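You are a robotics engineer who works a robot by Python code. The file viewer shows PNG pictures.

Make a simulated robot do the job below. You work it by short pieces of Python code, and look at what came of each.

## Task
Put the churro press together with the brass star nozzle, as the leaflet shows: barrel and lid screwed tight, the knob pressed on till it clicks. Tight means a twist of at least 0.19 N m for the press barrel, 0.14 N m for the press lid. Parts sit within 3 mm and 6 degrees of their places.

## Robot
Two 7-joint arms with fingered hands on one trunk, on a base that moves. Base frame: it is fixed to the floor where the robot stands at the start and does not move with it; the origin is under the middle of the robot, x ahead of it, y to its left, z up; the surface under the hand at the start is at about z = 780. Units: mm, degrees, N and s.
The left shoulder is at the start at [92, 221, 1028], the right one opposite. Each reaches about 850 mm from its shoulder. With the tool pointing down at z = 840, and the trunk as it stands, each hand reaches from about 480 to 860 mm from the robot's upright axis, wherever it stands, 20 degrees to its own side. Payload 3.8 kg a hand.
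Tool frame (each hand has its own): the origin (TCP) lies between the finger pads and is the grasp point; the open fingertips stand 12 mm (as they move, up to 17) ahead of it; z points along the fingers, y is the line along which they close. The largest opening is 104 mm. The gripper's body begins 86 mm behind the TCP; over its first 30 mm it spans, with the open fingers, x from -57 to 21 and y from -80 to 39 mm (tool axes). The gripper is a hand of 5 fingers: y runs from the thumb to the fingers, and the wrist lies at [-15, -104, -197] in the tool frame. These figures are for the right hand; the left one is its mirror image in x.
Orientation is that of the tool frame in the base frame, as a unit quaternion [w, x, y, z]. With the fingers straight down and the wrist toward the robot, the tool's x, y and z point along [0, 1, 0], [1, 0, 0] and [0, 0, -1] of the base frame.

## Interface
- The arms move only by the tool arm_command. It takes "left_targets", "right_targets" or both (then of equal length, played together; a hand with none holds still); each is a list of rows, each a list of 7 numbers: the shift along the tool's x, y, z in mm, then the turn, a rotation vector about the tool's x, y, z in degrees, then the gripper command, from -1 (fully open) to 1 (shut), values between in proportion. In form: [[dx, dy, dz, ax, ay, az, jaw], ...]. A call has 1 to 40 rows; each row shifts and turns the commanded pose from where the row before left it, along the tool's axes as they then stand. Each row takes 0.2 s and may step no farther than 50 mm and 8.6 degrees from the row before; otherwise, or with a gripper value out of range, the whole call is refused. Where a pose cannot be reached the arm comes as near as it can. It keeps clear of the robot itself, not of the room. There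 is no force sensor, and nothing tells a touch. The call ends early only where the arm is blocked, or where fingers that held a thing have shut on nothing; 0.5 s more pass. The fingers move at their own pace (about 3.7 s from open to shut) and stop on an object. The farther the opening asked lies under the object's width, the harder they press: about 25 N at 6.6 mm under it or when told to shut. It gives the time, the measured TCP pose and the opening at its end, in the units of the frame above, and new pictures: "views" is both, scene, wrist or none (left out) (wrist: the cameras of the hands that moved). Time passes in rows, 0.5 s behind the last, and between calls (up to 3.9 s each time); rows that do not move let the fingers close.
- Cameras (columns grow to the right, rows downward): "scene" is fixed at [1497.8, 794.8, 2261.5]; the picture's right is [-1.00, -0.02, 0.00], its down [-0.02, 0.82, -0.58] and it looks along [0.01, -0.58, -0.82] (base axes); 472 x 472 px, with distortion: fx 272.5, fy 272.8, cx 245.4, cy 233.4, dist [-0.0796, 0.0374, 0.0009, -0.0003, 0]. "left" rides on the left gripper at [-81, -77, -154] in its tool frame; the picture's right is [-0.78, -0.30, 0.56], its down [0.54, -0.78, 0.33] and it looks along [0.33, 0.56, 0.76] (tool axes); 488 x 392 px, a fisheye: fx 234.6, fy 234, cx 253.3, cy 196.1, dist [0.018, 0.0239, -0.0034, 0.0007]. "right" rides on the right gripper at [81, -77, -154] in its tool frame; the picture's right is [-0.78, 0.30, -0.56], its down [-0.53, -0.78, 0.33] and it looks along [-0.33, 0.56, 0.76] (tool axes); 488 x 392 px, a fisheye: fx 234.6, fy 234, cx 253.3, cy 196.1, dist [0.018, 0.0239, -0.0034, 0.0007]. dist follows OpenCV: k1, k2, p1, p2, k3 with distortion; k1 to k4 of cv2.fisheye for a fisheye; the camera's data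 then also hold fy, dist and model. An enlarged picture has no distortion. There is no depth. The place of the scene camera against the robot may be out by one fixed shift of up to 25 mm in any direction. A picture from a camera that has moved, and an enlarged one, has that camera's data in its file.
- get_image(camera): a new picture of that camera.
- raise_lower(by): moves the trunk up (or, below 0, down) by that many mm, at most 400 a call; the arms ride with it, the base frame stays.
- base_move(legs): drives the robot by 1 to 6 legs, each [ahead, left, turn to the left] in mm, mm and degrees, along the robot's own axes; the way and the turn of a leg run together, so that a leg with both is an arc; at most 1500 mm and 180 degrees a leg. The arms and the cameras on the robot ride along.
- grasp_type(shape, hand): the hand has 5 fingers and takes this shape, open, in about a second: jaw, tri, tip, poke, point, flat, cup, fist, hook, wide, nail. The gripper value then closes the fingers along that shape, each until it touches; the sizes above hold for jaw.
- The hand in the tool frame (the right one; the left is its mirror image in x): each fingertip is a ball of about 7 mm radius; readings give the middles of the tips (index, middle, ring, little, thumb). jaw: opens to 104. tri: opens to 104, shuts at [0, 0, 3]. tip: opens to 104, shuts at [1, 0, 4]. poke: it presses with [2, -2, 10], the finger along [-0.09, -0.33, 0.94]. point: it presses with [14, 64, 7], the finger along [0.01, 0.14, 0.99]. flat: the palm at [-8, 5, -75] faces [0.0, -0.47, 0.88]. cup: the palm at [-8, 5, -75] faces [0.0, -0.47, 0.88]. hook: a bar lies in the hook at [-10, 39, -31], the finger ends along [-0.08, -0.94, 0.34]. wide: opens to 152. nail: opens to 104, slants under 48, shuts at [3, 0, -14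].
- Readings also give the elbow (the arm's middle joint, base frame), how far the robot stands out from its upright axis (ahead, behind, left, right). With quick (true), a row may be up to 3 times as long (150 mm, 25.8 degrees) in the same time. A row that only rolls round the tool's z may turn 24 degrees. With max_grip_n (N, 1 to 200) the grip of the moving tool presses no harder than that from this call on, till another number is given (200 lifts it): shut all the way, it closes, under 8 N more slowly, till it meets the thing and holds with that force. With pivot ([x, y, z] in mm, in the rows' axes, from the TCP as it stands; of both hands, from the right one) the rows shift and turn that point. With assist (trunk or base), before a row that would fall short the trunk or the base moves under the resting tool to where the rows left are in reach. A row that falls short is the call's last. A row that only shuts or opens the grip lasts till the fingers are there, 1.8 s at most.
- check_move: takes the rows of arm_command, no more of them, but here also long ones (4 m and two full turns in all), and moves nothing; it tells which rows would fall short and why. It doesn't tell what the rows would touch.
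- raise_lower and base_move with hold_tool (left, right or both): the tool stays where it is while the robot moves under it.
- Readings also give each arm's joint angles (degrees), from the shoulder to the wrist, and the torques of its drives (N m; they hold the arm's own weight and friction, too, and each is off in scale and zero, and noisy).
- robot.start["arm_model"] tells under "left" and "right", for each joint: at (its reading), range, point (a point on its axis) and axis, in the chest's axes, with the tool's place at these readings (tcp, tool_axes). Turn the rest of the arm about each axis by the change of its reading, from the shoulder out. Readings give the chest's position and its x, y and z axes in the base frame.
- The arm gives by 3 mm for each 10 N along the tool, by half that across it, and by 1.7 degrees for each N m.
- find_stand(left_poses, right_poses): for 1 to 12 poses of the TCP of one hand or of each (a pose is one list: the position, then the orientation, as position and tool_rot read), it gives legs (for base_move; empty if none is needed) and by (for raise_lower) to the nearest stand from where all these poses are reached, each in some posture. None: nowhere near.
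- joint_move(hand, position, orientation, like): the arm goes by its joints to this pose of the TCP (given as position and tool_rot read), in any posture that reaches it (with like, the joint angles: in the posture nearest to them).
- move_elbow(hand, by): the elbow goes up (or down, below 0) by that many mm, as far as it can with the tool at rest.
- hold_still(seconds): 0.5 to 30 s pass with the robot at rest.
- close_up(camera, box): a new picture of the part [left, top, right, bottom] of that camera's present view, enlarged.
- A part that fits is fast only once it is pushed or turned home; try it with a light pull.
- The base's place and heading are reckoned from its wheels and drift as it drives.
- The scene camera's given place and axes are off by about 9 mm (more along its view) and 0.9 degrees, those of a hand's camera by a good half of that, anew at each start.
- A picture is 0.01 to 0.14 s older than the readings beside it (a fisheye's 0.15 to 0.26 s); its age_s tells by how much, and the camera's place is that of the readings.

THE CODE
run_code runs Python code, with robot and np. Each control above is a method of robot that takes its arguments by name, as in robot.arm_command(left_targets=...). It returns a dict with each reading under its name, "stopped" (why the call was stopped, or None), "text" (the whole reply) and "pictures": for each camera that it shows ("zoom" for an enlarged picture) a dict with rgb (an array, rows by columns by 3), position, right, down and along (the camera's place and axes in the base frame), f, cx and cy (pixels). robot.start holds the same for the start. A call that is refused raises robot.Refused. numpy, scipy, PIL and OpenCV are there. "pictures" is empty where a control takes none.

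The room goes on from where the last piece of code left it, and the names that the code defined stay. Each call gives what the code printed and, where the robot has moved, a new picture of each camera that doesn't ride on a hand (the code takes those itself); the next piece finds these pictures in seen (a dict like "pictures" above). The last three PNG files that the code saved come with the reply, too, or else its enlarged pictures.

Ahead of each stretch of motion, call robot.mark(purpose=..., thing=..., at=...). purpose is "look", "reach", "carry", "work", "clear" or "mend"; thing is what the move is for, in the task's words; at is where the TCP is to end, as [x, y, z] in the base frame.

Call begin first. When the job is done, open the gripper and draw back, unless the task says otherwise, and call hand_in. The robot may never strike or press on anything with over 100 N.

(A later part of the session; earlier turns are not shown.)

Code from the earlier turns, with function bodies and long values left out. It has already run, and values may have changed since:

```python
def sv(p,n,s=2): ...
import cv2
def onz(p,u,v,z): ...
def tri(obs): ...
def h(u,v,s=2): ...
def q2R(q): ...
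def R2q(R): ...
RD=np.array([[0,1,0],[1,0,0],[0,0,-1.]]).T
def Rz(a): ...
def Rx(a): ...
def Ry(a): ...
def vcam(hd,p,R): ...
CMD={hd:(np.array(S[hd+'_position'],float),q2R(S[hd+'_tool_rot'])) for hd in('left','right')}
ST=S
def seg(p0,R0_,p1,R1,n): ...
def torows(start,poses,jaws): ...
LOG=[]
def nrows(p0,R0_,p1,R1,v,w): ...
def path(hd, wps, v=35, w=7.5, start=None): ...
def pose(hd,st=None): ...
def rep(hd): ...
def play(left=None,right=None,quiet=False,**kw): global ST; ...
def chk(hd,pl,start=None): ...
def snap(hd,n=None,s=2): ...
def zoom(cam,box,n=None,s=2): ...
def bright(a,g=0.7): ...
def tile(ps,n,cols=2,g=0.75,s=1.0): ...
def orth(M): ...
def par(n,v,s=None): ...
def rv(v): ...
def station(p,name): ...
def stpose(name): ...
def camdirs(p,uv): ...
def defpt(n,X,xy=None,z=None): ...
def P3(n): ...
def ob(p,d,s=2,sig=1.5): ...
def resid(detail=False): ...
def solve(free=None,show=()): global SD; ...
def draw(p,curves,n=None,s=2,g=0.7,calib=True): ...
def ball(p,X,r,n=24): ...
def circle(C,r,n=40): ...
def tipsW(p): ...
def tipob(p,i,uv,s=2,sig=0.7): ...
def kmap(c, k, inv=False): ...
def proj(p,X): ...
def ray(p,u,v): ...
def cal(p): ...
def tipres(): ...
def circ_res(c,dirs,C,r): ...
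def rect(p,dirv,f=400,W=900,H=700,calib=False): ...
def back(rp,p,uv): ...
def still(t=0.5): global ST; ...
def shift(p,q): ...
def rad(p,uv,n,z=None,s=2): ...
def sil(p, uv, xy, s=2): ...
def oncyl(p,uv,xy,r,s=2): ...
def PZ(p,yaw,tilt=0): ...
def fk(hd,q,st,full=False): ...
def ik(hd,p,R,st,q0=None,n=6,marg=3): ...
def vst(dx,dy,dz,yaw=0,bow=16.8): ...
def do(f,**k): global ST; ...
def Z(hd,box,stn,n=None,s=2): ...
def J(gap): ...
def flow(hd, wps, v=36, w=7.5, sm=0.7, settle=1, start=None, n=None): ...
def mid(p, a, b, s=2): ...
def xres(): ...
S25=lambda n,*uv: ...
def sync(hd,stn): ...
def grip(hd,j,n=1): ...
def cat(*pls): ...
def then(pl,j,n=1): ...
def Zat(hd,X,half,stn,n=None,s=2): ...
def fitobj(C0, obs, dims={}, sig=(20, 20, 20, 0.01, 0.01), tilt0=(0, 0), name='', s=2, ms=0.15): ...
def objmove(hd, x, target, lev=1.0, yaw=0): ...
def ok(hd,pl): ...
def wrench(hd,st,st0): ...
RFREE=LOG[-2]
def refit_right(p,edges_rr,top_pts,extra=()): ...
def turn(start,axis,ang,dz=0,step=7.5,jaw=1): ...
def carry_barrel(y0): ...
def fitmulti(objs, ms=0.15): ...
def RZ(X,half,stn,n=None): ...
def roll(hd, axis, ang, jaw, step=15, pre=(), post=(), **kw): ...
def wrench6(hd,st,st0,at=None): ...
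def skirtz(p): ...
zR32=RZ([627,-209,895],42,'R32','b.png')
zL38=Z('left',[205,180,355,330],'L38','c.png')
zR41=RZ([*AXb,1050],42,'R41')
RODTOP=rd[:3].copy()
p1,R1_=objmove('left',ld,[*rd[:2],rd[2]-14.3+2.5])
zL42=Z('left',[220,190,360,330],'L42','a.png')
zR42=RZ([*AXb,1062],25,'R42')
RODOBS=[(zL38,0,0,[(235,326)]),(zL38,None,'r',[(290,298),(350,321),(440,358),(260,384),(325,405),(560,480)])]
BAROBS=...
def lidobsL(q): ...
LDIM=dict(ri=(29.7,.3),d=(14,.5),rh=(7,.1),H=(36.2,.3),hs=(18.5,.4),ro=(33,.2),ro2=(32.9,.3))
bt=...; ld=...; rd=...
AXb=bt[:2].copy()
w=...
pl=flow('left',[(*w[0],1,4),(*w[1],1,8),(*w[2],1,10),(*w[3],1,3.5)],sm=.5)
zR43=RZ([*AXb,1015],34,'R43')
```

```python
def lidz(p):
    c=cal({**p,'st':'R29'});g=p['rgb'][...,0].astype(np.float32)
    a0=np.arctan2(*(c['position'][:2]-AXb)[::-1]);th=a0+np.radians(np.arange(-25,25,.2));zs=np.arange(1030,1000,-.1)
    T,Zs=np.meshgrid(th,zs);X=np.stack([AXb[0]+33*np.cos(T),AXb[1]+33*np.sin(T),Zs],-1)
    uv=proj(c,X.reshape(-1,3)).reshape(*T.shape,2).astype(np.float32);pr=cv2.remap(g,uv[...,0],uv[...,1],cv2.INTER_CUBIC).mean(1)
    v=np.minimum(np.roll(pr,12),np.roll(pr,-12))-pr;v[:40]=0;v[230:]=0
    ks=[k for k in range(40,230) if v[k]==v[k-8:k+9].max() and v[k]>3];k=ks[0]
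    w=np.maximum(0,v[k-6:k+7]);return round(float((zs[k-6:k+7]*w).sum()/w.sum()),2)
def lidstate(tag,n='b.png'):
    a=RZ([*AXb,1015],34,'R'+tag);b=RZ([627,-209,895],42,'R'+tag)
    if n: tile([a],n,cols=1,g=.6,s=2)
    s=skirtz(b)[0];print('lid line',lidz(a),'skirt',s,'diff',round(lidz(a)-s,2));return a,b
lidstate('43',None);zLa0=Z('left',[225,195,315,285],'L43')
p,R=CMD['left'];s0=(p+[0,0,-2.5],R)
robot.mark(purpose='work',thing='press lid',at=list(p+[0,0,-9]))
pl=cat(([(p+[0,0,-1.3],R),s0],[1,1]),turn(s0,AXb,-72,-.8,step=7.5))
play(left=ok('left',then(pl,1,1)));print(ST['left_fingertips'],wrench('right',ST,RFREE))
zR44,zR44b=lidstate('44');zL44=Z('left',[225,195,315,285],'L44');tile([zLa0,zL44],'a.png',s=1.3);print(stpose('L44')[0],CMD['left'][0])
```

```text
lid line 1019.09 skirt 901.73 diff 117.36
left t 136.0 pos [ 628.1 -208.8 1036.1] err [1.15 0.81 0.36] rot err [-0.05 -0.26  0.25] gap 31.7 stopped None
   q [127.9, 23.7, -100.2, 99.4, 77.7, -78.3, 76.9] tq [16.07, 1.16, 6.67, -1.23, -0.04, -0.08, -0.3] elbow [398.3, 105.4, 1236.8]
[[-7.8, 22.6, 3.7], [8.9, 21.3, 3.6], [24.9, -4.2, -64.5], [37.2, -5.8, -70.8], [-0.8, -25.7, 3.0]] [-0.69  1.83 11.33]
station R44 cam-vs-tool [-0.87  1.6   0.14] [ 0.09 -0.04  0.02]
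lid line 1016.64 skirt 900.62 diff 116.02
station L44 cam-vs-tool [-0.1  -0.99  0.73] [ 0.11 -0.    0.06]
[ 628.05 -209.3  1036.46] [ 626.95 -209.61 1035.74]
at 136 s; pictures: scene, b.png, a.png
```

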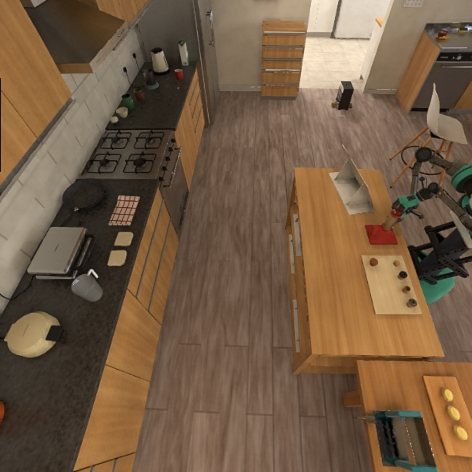

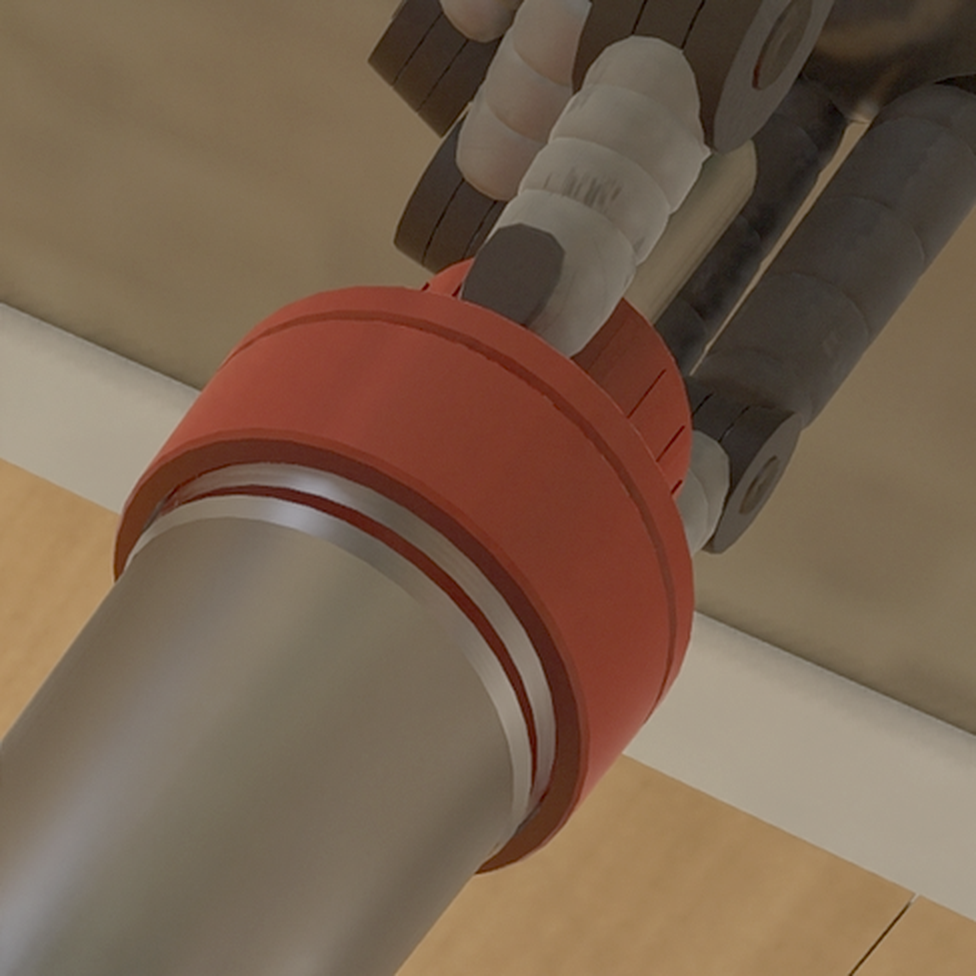

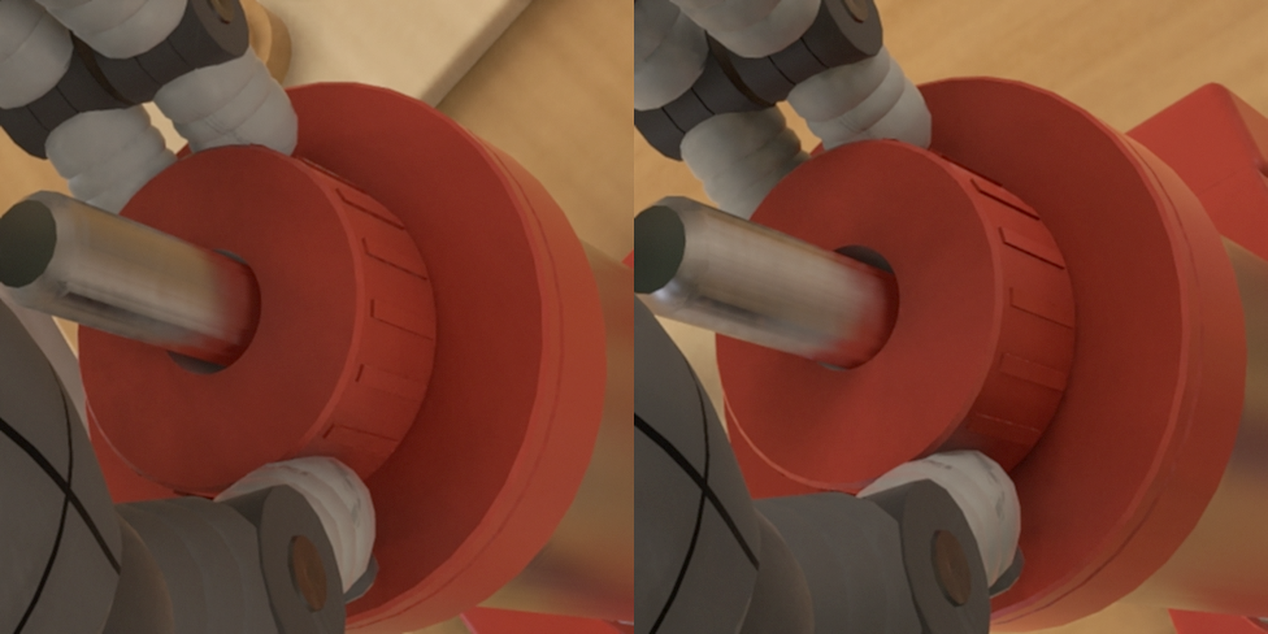

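```python
rep('right')
play(left=ok('left',then(turn(CMD['left'],AXb,-132,-1.5,step=8.3),1,1)));A1=LOG[-1];print(ST['left_fingertips'],wrench('right',ST,RFREE))
zR45,zR45b=lidstate('45');zL45=Z('left',[225,195,315,285],'L45');tile([zLa0,zL45],'a.png',s=1.3);print(stpose('L45')[0],CMD['left'][0])
tile([zR32,zR44b,zR45b],'c.png',cols=3)
```

```text
right t 136.0 pos [ 567.2 -259.9  806.1] err [1.2 2.1 6.1] rot err [ 0.44 -0.33 -0.06] gap 0.0 stopped None
   q [-66.2, 143.8, 25.3, 123.0, -48.9, -64.5, 144.7] tq [8.02, 1.62, 0.09, 0.09, 0.84, 1.07, -0.23] elbow [393.4, -588.1, 1140.3]
left t 139.8 pos [ 625.7 -209.6 1035.4] err [-1.41 -0.29  1.16] rot err [ 0.14 -0.12  0.06] gap 31.1 stopped None
   q [107.0, 9.1, -76.9, 47.1, 123.9, -103.2, -85.1] tq [21.21, 0.92, 4.54, 0.3, -0.09, -0.44, -0.25] elbow [438.1, 35.5, 1151.6]
[[-7.8, 22.6, 3.7], [9.5, 21.9, 5.4], [24.9, -4.2, -64.5], [37.2, -5.8, -70.8], [0.5, -26.1, 3.1]] [-1.03  1.17  9.3 ]
station R45 cam-vs-tool [2.15 0.2  0.41] [-0.06  0.08  0.06]
lid line 1015.66 skirt 901.23 diff 114.43
station L45 cam-vs-tool [ 1.28 -1.51 -1.31] [-0.08 -0.12  0.04]
[ 626.34 -210.36 1034.75] [ 627.11 -209.31 1034.24]
at 140 s; pictures: scene, b.png, a.png, c.png
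```

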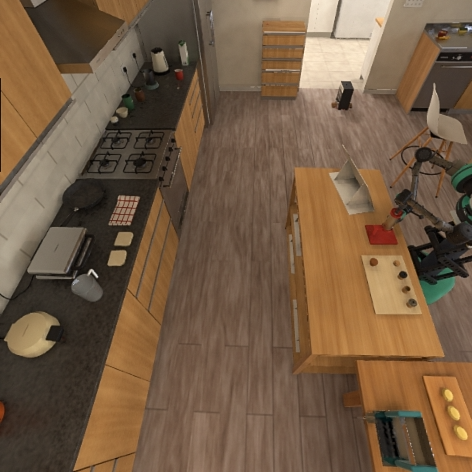

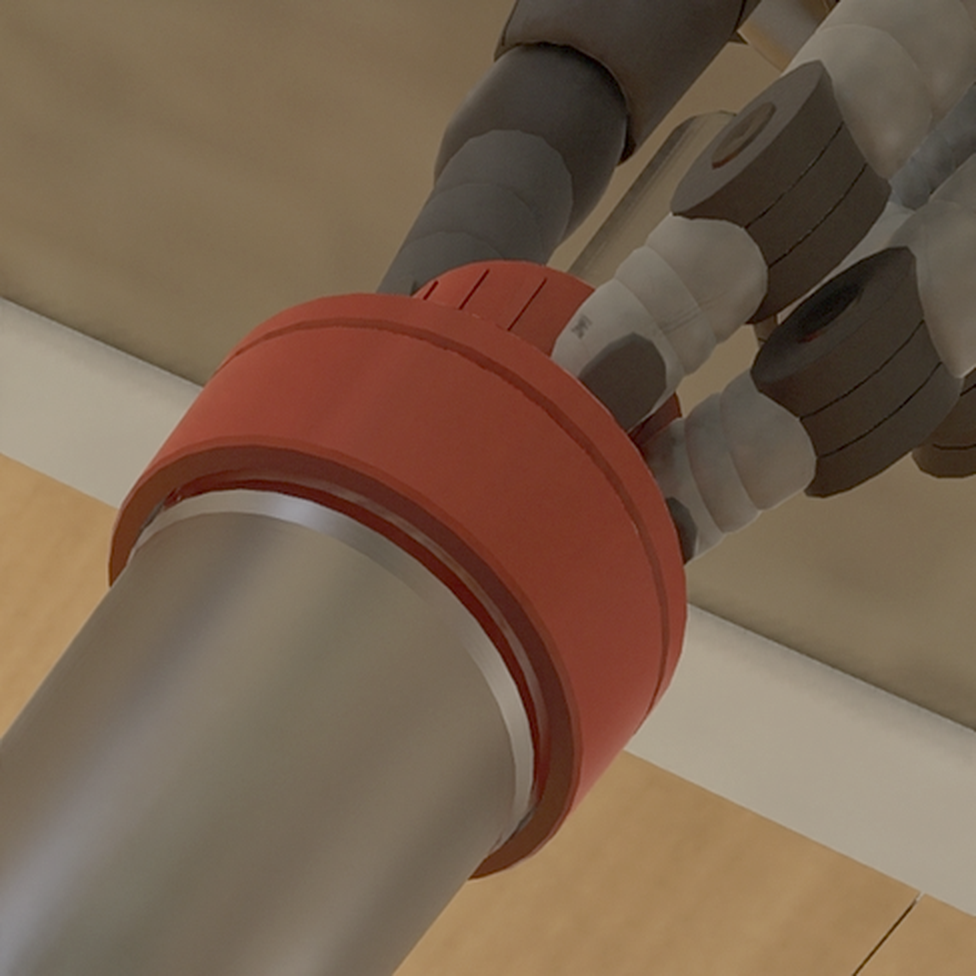

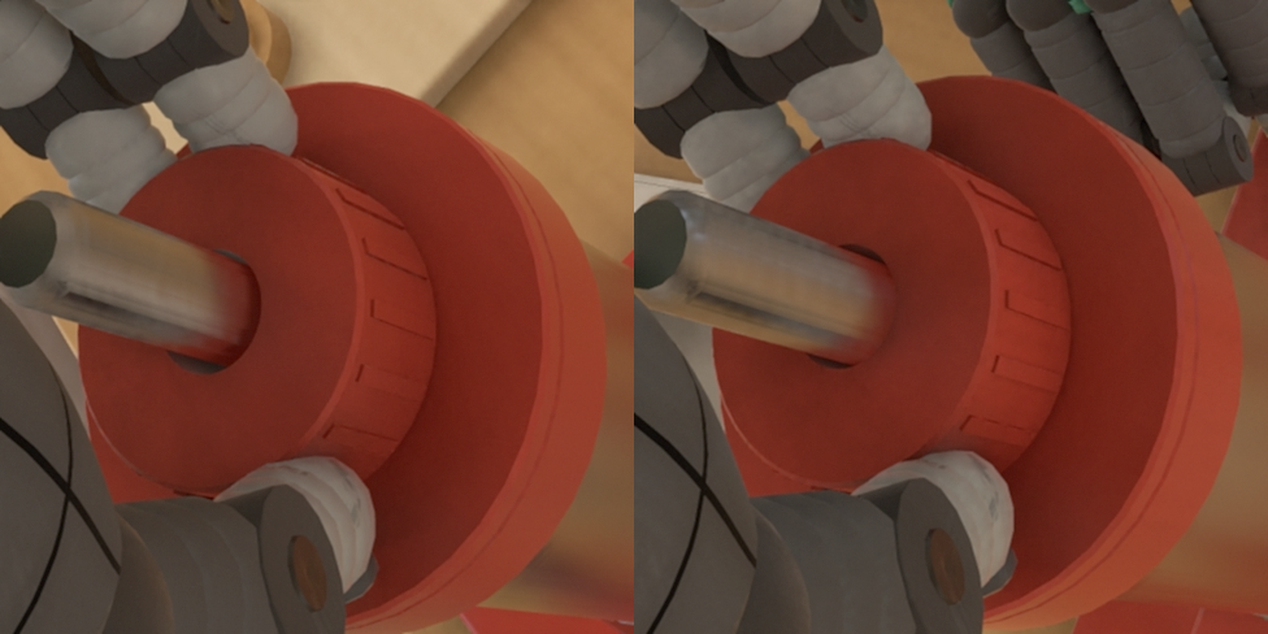

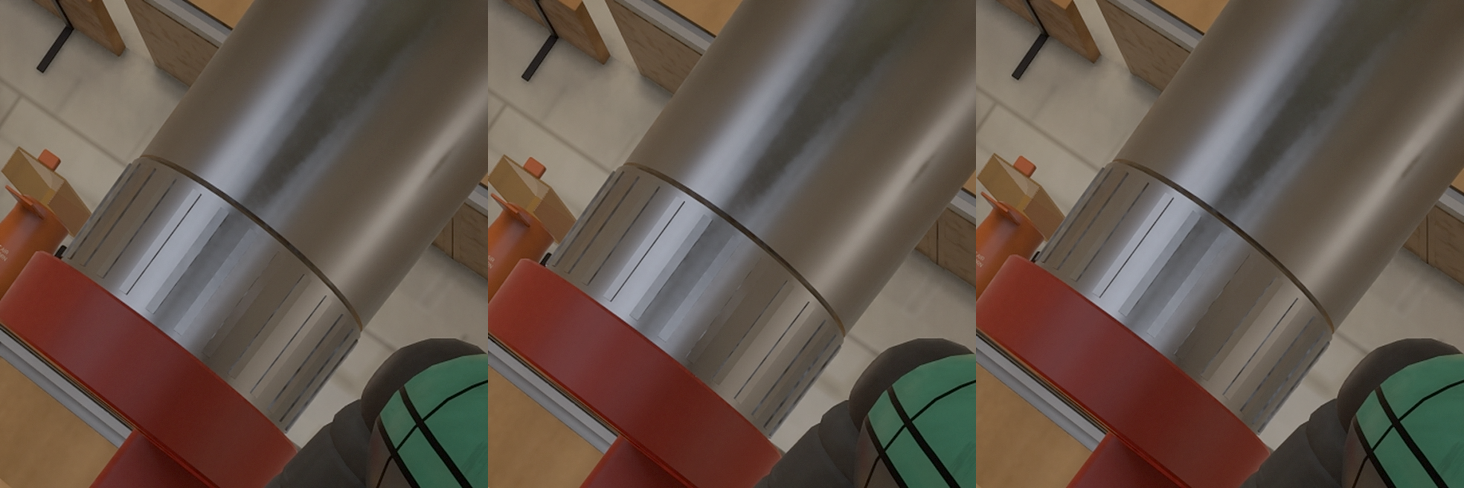

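```python
def yawof(R): return np.degrees(np.arctan2(R[1,1],R[0,1]))
def lidregrip(y0,z,off=.8,F=11):
    p,R=CMD['left'];y=yawof(R);R=Rz(y)@RD;p=np.array([*AXb,z])+R@[0,off,0]
    play(left=([CMD['left'],(p,R)],[J(58)]*2),quiet=True);A=LOG[-1]
    roll('left',AXb,y0-y,J(58),post=[1,1],max_grip_n=F);print(ST['left_fingertips']);return A
robot.mark(purpose='work',thing='press lid',at=[*AXb,1032])
A=lidregrip(68,1034.5);print(wrench6('left',A1,A))
lidstate('46',None);zLa0=Z('left',[225,195,315,285],'L46');print(stpose('L46')[0]-CMD['left'][0])
play(left=ok('left',then(turn(CMD['left'],AXb,-203,-2.5,step=8.4),1,1)));A1=LOG[-1];print(ST['left_fingertips'],wrench('right',ST,RFREE))
zR47,zR47b=lidstate('47');zL47=Z('left',[225,195,315,285],'L47');tile([zLa0,zL47],'a.png',s=1.3);print(stpose('L47')[0]-CMD['left'][0])
```

```text
left t 148.2 pos [ 627.7 -210.  1033.3] err [ 0.31 -1.25 -1.2 ] rot err [-0.13 -0.09 -0.01] gap 34.5 stopped None
   q [128.6, -0.8, -106.6, 69.1, 93.8, -110.0, 128.0] tq [19.38, 5.03, 4.74, -3.16, -0.56, -1.28, -0.23] elbow [409.9, -15.0, 1238.5]
[[-7.9, 22.6, 4.5], [8.7, 24.7, 2.5], [25.0, -7.9, -62.2], [35.6, -7.1, -69.2], [0.1, -23.6, 2.7]]
(array([ 0.22, -2.23,  4.93, -0.04, -0.12,  0.11]), array([1.46, 0.81, 0.84, 0.18, 0.26, 0.16]))
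station R46 cam-vs-tool [1.71 1.09 0.12] [-0.1   0.1  -0.09]
lid line 1015.91 skirt 901.2 diff 114.71
station L46 cam-vs-tool [ 1.24 -1.72 -0.73] [-0.    0.11 -0.13]
[ 0.93 -2.11 -1.56]
left t 153.6 pos [ 626.8 -206.1 1031.6] err [ 0.27  3.96 -0.4 ] rot err [-0.08  0.41  0.08] gap 34.1 stopped None
   q [107.8, 6.1, -79.1, 42.1, 124.7, -106.1, -88.8] tq [24.06, -1.8, 7.36, 1.57, 0.91, 1.57, -0.41] elbow [438.3, 18.2, 1155.2]
[[-8.3, 23.9, 4.3], [9.4, 26.2, 3.2], [25.0, -3.1, -65.1], [36.2, -5.5, -68.9], [-0.6, -22.8, 3.2]] [1.18 1.17 9.91]
station R47 cam-vs-tool [ 0.82  0.88 -0.2 ] [-0.16 -0.04 -0.12]
lid line 1013.98 skirt 901.15 diff 112.83
station L47 cam-vs-tool [ 1.06 -2.45 -0.42] [0.03 0.02 0.06]
[ 0.8   2.74 -0.61]
at 154 s; pictures: scene, b.png, a.png
```

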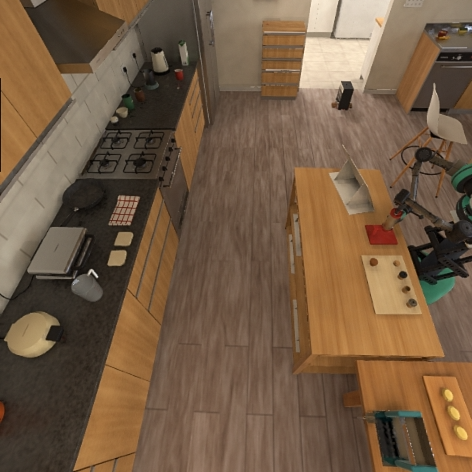

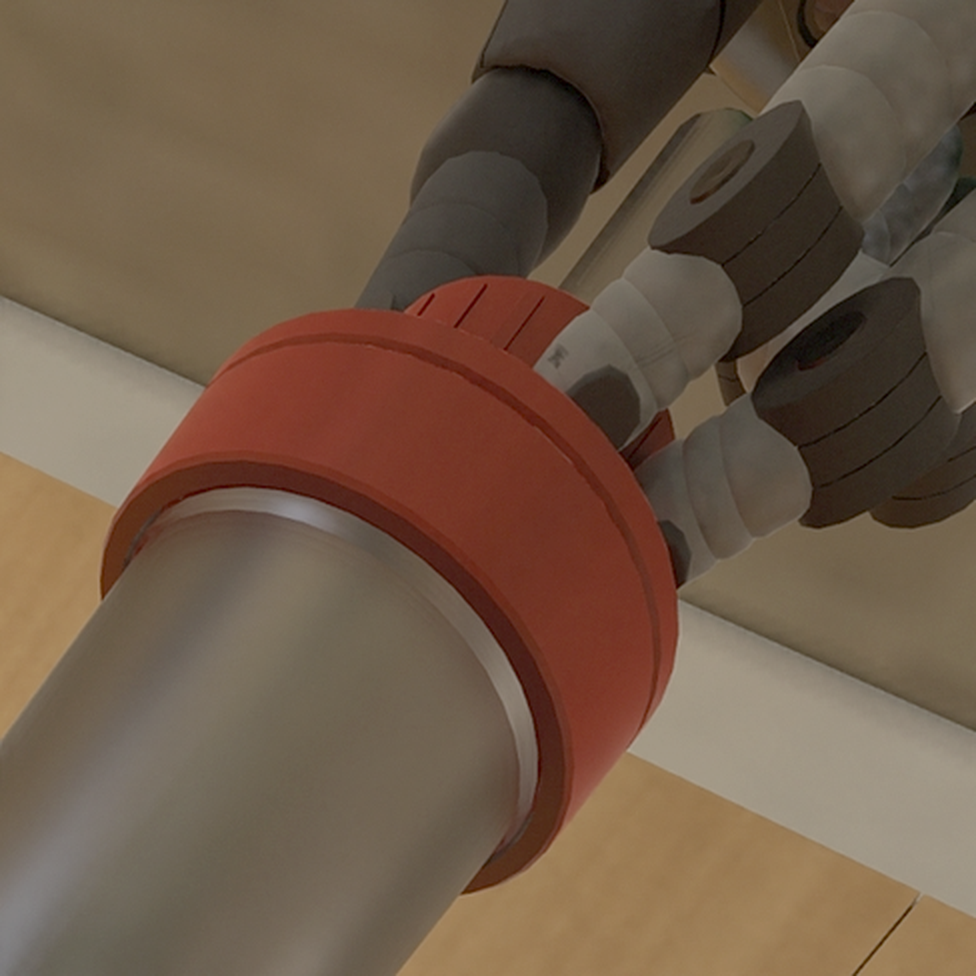

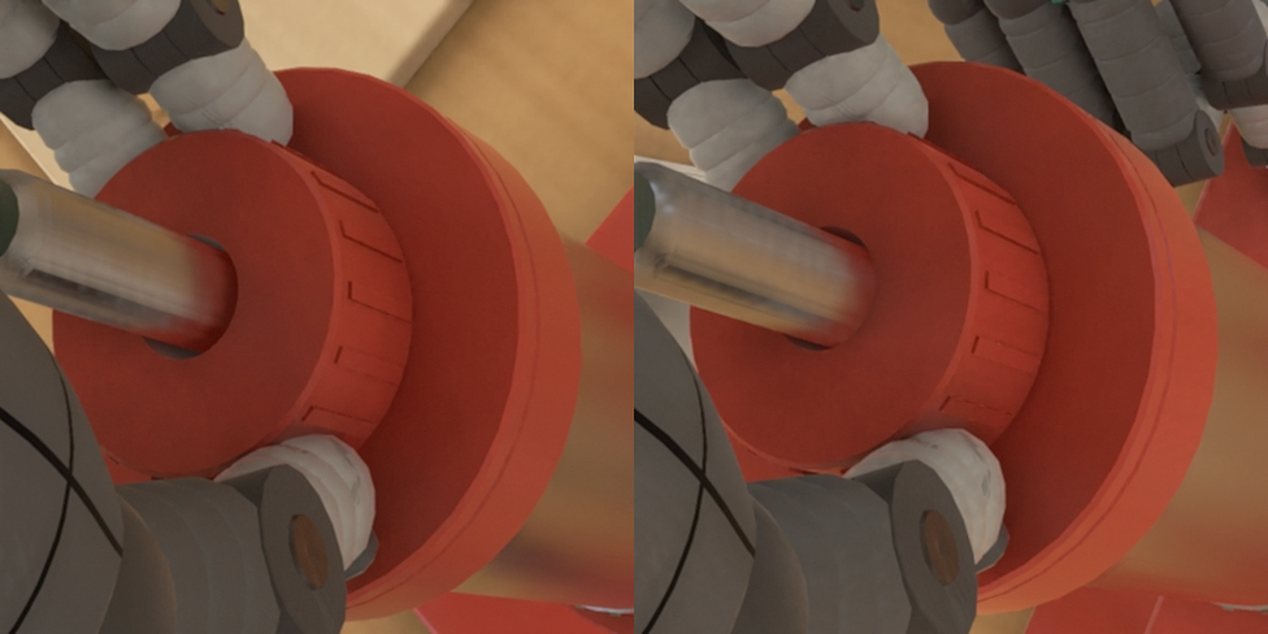

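```python
def lidregrip(y0,z,off=-.5,F=11):
    p,R=CMD['left'];y=yawof(R);R=Rz(y)@RD;p=np.array([*AXb,z])+R@[0,off,0]
    play(left=([CMD['left'],(p,R)],[J(58)]*2),quiet=True);A=LOG[-1]
    roll('left',AXb,y0-y,J(58));B=LOG[-1]
    play(left=grip('left',1,2),max_grip_n=F);print(ST['left_fingertips'])
    f=wrench('left',ST,B);print('grip side force',f);return A,f
robot.mark(purpose='work',thing='press lid',at=[*AXb,1030])
A,f=lidregrip(68,1033);print('before release',wrench6('left',A1,A))
zLa0=Z('left',[225,195,315,285],'L48');print(stpose('L48')[0]-CMD['left'][0])
p,R=CMD['left'];p=p+np.clip([f[0]*.25,f[1]*.25,0],-2,2)
play(left=ok('left',then(turn((p,R),AXb,-203,-2.5,step=8.4),1,1)));A1=LOG[-1];print(ST['left_fingertips'],wrench('right',ST,RFREE))
zR49,zR49b=lidstate('49');zL49=Z('left',[225,195,315,285],'L49');tile([zLa0,zL49],'a.png',s=1.3);print(stpose('L49')[0]-CMD['left'][0])
```

```text
left t 159.0 pos [ 627.1 -210.1 1030. ] err [ 0.19 -0.14 -3.  ] rot err [-0.09  0.13  0.21] gap 59.4 stopped None
   q [128.6, -1.2, -107.5, 68.6, 94.6, -109.5, 128.1] tq [20.15, 3.32, 6.54, -3.01, -0.32, -0.69, -0.27] elbow [410.5, -17.1, 1241.5]
left t 161.1 pos [ 628.  -210.4 1030.5] err [ 1.09 -0.44 -2.5 ] rot err [ 0.22 -0.04  0.1 ] gap 33.5 stopped None
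   q [128.6, -1.3, -107.6, 68.6, 94.4, -109.4, 128.0] tq [20.32, 5.02, 5.62, -2.46, -0.37, -1.19, -0.27] elbow [408.0, -21.3, 1240.8]
[[-9.3, 22.5, 4.8], [9.2, 25.2, 1.8], [24.8, -6.7, -62.1], [35.8, -7.6, -66.5], [0.8, -24.1, 3.4]]
grip side force [ 0.54 -2.74  0.55]
before release (array([-2.63,  6.19,  0.65,  0.02,  0.09, -0.14]), array([1.5 , 0.81, 0.85, 0.18, 0.26, 0.15]))
station L48 cam-vs-tool [ 2.02 -0.41 -0.36] [-0.09  0.05  0.02]
[ 2.1  -0.65 -2.68]
left t 166.5 pos [ 628.1 -207.5 1028.8] err [ 0.51  0.96 -1.7 ] rot err [-0.32  0.13  0.18] gap 33.1 stopped None
   q [107.4, 6.6, -78.5, 42.9, 124.2, -105.8, -88.7] tq [23.23, 0.08, 6.59, 0.25, 0.19, 1.59, -0.49] elbow [437.1, 19.8, 1148.1]
[[-10.8, 22.1, 5.5], [8.2, 26.3, 2.1], [25.0, -3.9, -66.0], [37.4, -5.8, -70.7], [0.0, -23.0, 3.3]] [1.62 1.53 8.87]
station R49 cam-vs-tool [ 0.81  0.9  -0.11] [ 0.    0.02 -0.06]
lid line 1011.34 skirt 901.13 diff 110.21
station L49 cam-vs-tool [ 0.51 -0.28 -0.87] [ 0.14 -0.   -0.07]
[ 0.76  0.81 -2.13]
at 166 s; pictures: scene, b.png, a.png
```

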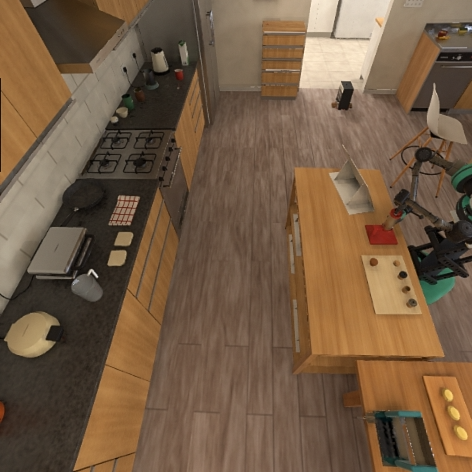

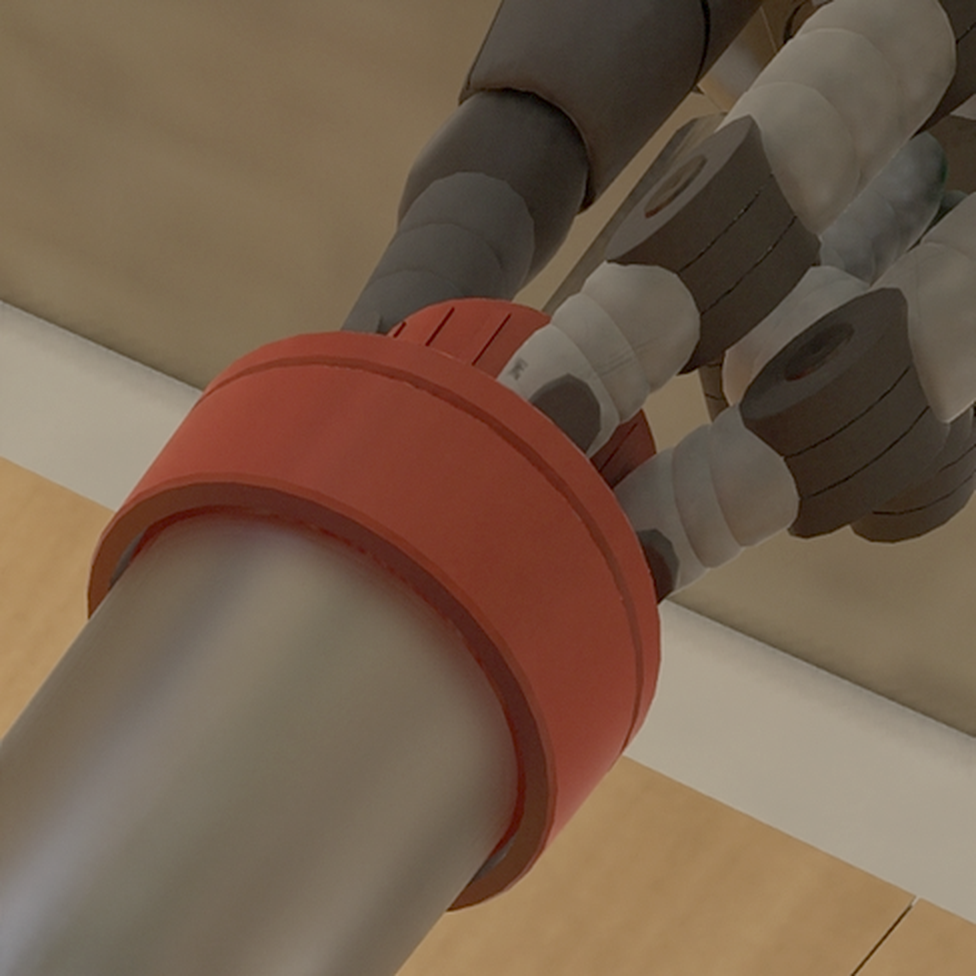

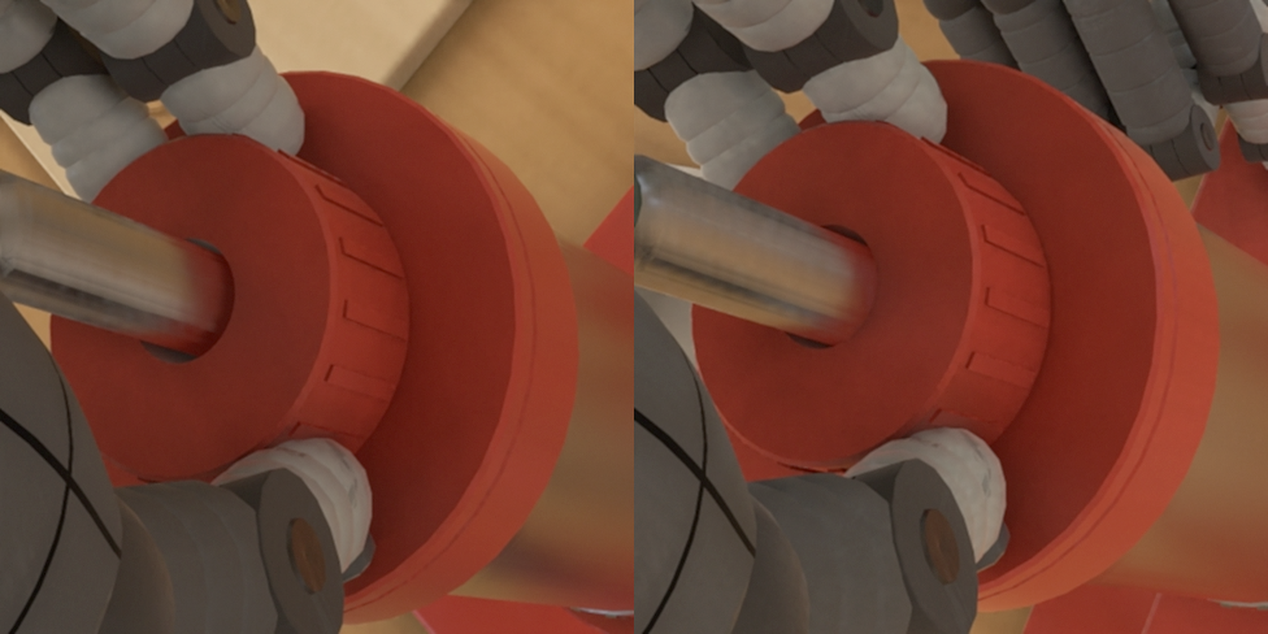

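```python
CMD['left']=(CMD['left'][0]+[1.2,.1,-2.2],CMD['left'][1]);AXb=np.array([627.5,-209.2])
robot.mark(purpose='work',thing='press lid',at=[*AXb,1029])
A,f=lidregrip(68,1031.2,off=0,F=12);print('before release',wrench6('left',A1,A))
zLa0=Z('left',[225,195,315,285],'L50');print(stpose('L50')[0]-CMD['left'][0]);lidstate('50',None)
p,R=CMD['left'];p=p+np.clip([f[0]*.25,f[1]*.25,0],-2,2)
play(left=ok('left',then(turn((p,R),AXb,-125,-1.6,step=8.4),1,1)));A1=LOG[-1];print(ST['left_fingertips'],wrench('right',ST,RFREE))
zR51,zR51b=lidstate('51');zL51=Z('left',[225,195,315,285],'L51');tile([zLa0,zL51],'a.png',s=1.3);print(stpose('L51')[0]-CMD['left'][0])
```

```text
left t 171.8 pos [ 628.1 -210.  1031.8] err [ 0.6 -0.8  0.6] rot err [ 0.09 -0.13  0.21] gap 58.1 stopped None
   q [130.5, -1.6, -109.7, 69.0, 96.8, -108.1, 128.2] tq [20.77, 3.33, 6.32, -3.27, -0.4, -0.61, -0.28] elbow [403.9, -19.0, 1245.6]
left t 173.9 pos [ 628.1 -210.5 1032. ] err [ 0.6 -1.3  0.8] rot err [ 0.09 -0.13 -0.26] gap 32.5 stopped None
   q [130.5, -1.6, -109.7, 69.1, 96.7, -108.0, 127.9] tq [20.28, 4.04, 6.13, -2.85, -0.23, -0.6, -0.29] elbow [403.9, -19.0, 1245.6]
[[-8.5, 22.4, 3.5], [8.8, 23.9, 4.2], [25.5, -6.2, -62.3], [35.2, -6.2, -67.3], [-0.5, -24.8, 3.3]]
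grip side force [ 0.27 -0.29  1.2 ]
before release (array([-6.  ,  3.25,  2.01,  0.2 , -0.03, -0.06]), array([1.49, 0.8 , 0.85, 0.18, 0.26, 0.15]))
station L50 cam-vs-tool [0.77 0.6  1.13] [ 0.02 -0.07  0.16]
[ 0.98 -1.    1.36]
station R50 cam-vs-tool [ 2.22 -0.54  0.29] [0.09 0.07 0.17]
lid line 1012.02 skirt 901.74 diff 110.28
left t 177.3 pos [ 629.7 -209.  1030.8] err [2.3  0.22 1.2 ] rot err [0.11 0.03 0.46] gap 32.3 stopped None
   q [119.0, 33.5, -93.8, 93.1, 103.4, -58.7, 3.6] tq [19.0, -1.69, 10.09, -0.55, 0.22, 0.82, -0.39] elbow [395.0, 151.4, 1188.2]
[[-8.5, 22.4, 3.5], [9.2, 20.7, 3.9], [25.5, -4.7, -64.9], [36.2, -5.3, -69.8], [-1.2, -25.4, 3.6]] [ 0.22  0.82 10.68]
station R51 cam-vs-tool [1.3  0.62 0.09] [ 0.1   0.01 -0.01]
lid line 1010.38 skirt 901.14 diff 109.24
station L51 cam-vs-tool [-0.43 -0.52 -0.33] [-0.07 -0.07  0.07]
[ 2.08 -0.04  1.03]
at 177 s; pictures: scene, b.png, a.png
```

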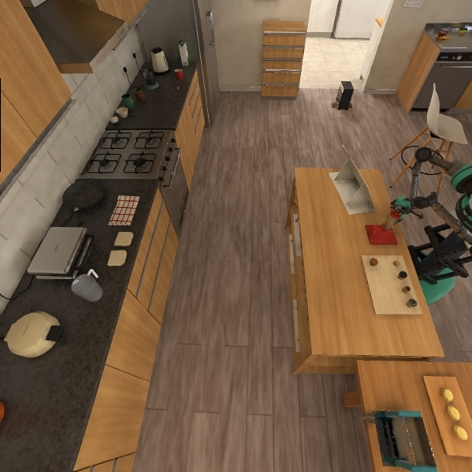

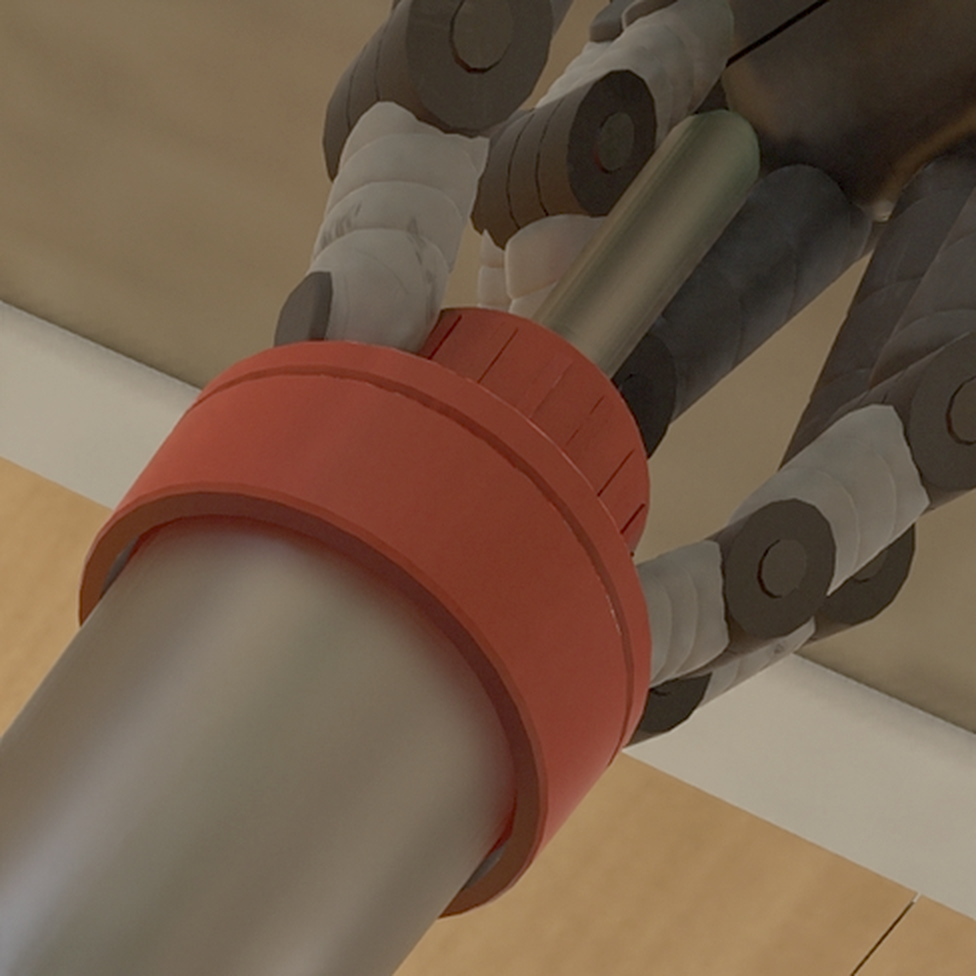

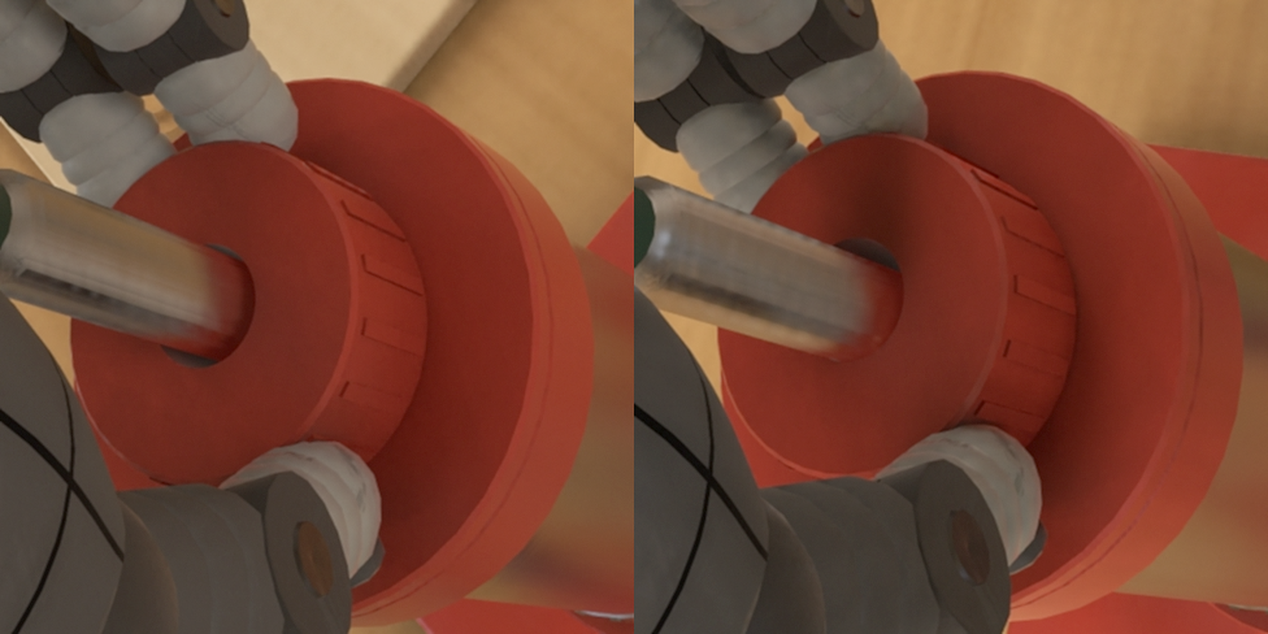

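```python
q0=RZ([*AXb,1025],15,'R51')
play(left=ok('left',then(turn(CMD['left'],AXb,-22,-.1,step=5.5),1,1)),max_grip_n=14);A1=LOG[-1];print(ST['left_fingertips'],wrench('right',ST,RFREE))
zR52,zR52b=lidstate('52',None);zL52=Z('left',[225,195,315,285],'L52');tile([zL51,zL52],'a.png',s=1.3);print(stpose('L52')[0]-CMD['left'][0])
q1=RZ([*AXb,1025],15,'R52');tile([q0,q1,zR51b,zR52b],'b.png',s=1.3,g=.6)
```

```text
left t 178.4 pos [ 631.3 -208.5 1029.7] err [3.9  0.68 0.2 ] rot err [ 0.25 -0.21  0.82] gap 31.8 stopped None
   q [112.9, 30.3, -87.6, 82.9, 115.5, -66.3, -26.9] tq [20.1, -2.43, 9.99, 1.92, 1.17, -0.16, -0.24] elbow [409.8, 135.8, 1166.0]
[[-9.1, 24.2, 3.4], [9.7, 20.0, 2.4], [25.5, -4.7, -64.9], [36.2, -5.3, -69.8], [3.2, -23.0, 2.9]] [ 0.33  2.32 11.32]
station R52 cam-vs-tool [1.23 0.68 0.06] [ 0.1  -0.04 -0.02]
lid line 1010.64 skirt 901.13 diff 109.51
station L52 cam-vs-tool [-0.29 -0.38 -0.06] [-0.22  0.16 -0.05]
[3.75 0.49 0.17]
at 178 s; pictures: scene, a.png, b.png
```

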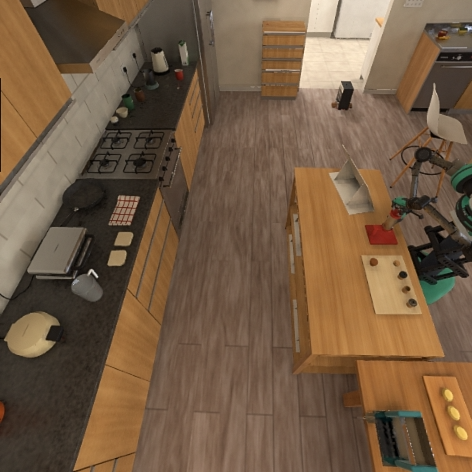

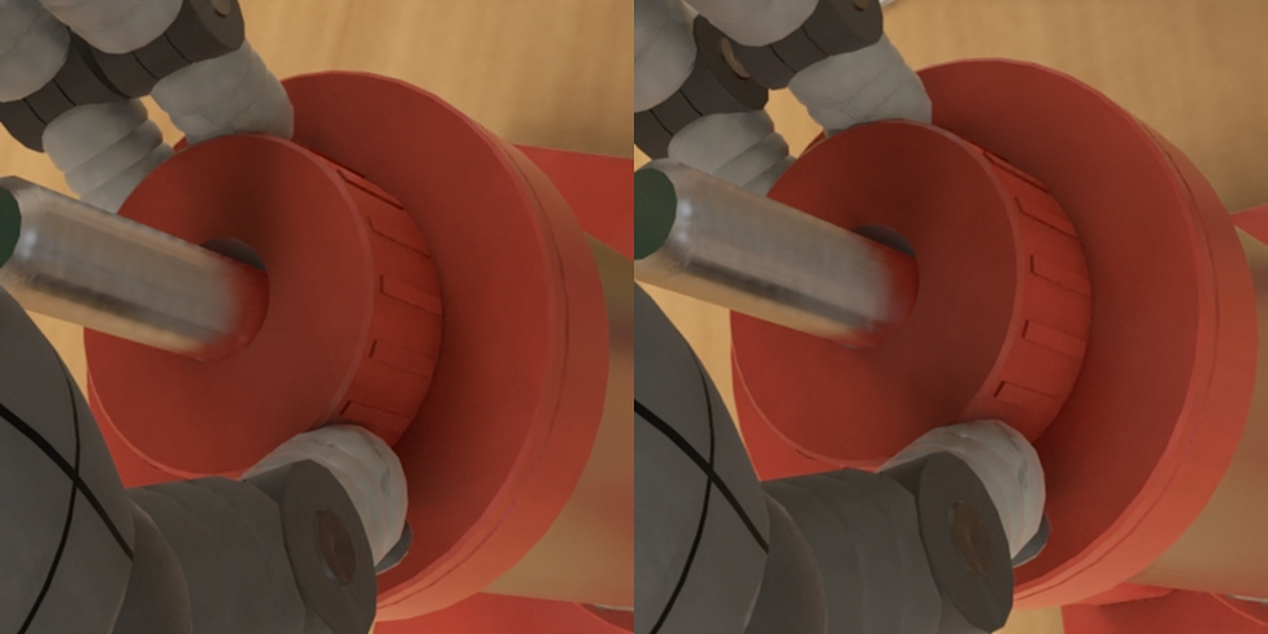

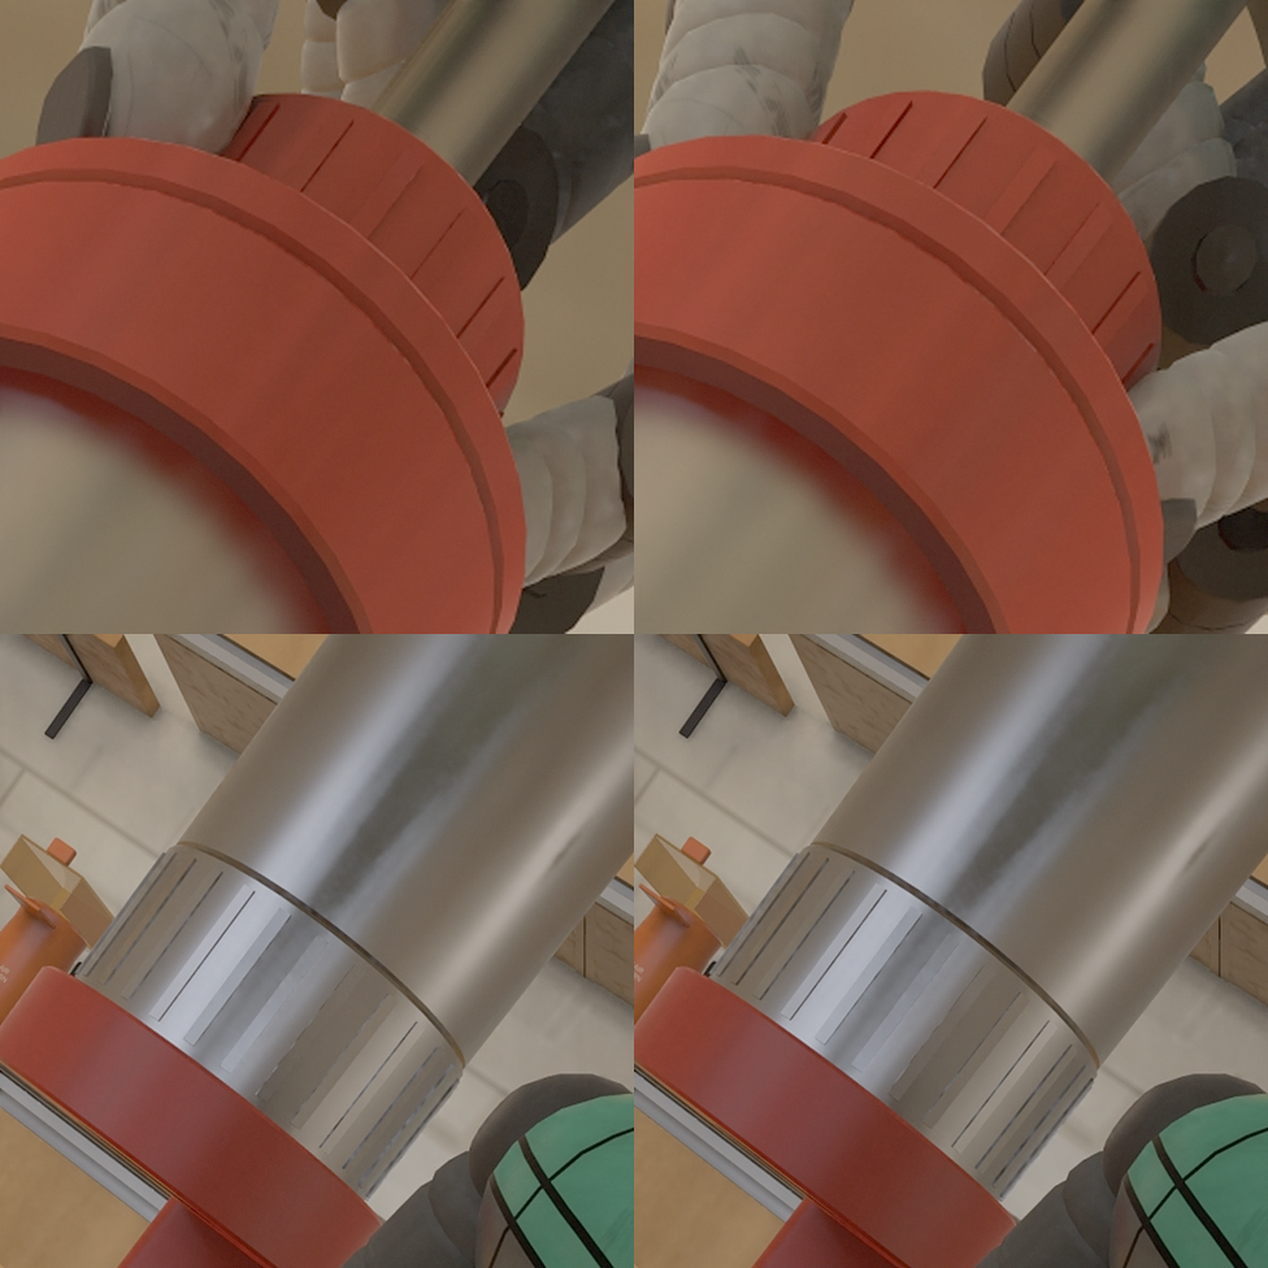

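```python
p,R=CMD['left']
play(left=ok('left',then(turn((p+[1,0,0],R),AXb+[1,0],-9,0,step=4.5),1,1)));A1=LOG[-1];print(ST['left_fingertips'],wrench('right',ST,RFREE))
zL53=Z('left',[225,195,315,285],'L53');q2=RZ([*AXb,1025],15,'R53');tile([q1,q2,zL52,zL53],'b.png',s=1.3,g=.6)
```

```text
left t 179.2 pos [ 631.9 -209.2 1029.6] err [ 3.49 -0.04  0.1 ] rot err [-0.23 -0.12  0.52] gap 32.5 stopped None
   q [110.5, 27.8, -84.8, 77.6, 119.0, -71.5, -38.3] tq [20.99, -1.57, 9.97, 1.16, 0.94, -0.31, -0.4] elbow [415.1, 125.0, 1158.2]
[[-8.5, 24.1, 4.1], [9.2, 19.5, 3.2], [25.5, -4.7, -64.9], [36.2, -5.3, -69.8], [1.5, -23.5, 2.9]] [-0.52  1.32 11.2 ]
station L53 cam-vs-tool [-1.07 -0.5   0.43] [-0.01  0.1   0.13]
station R53 cam-vs-tool [1.26 0.66 0.04] [0.12 0.18 0.03]
at 179 s; pictures: scene, b.png
```

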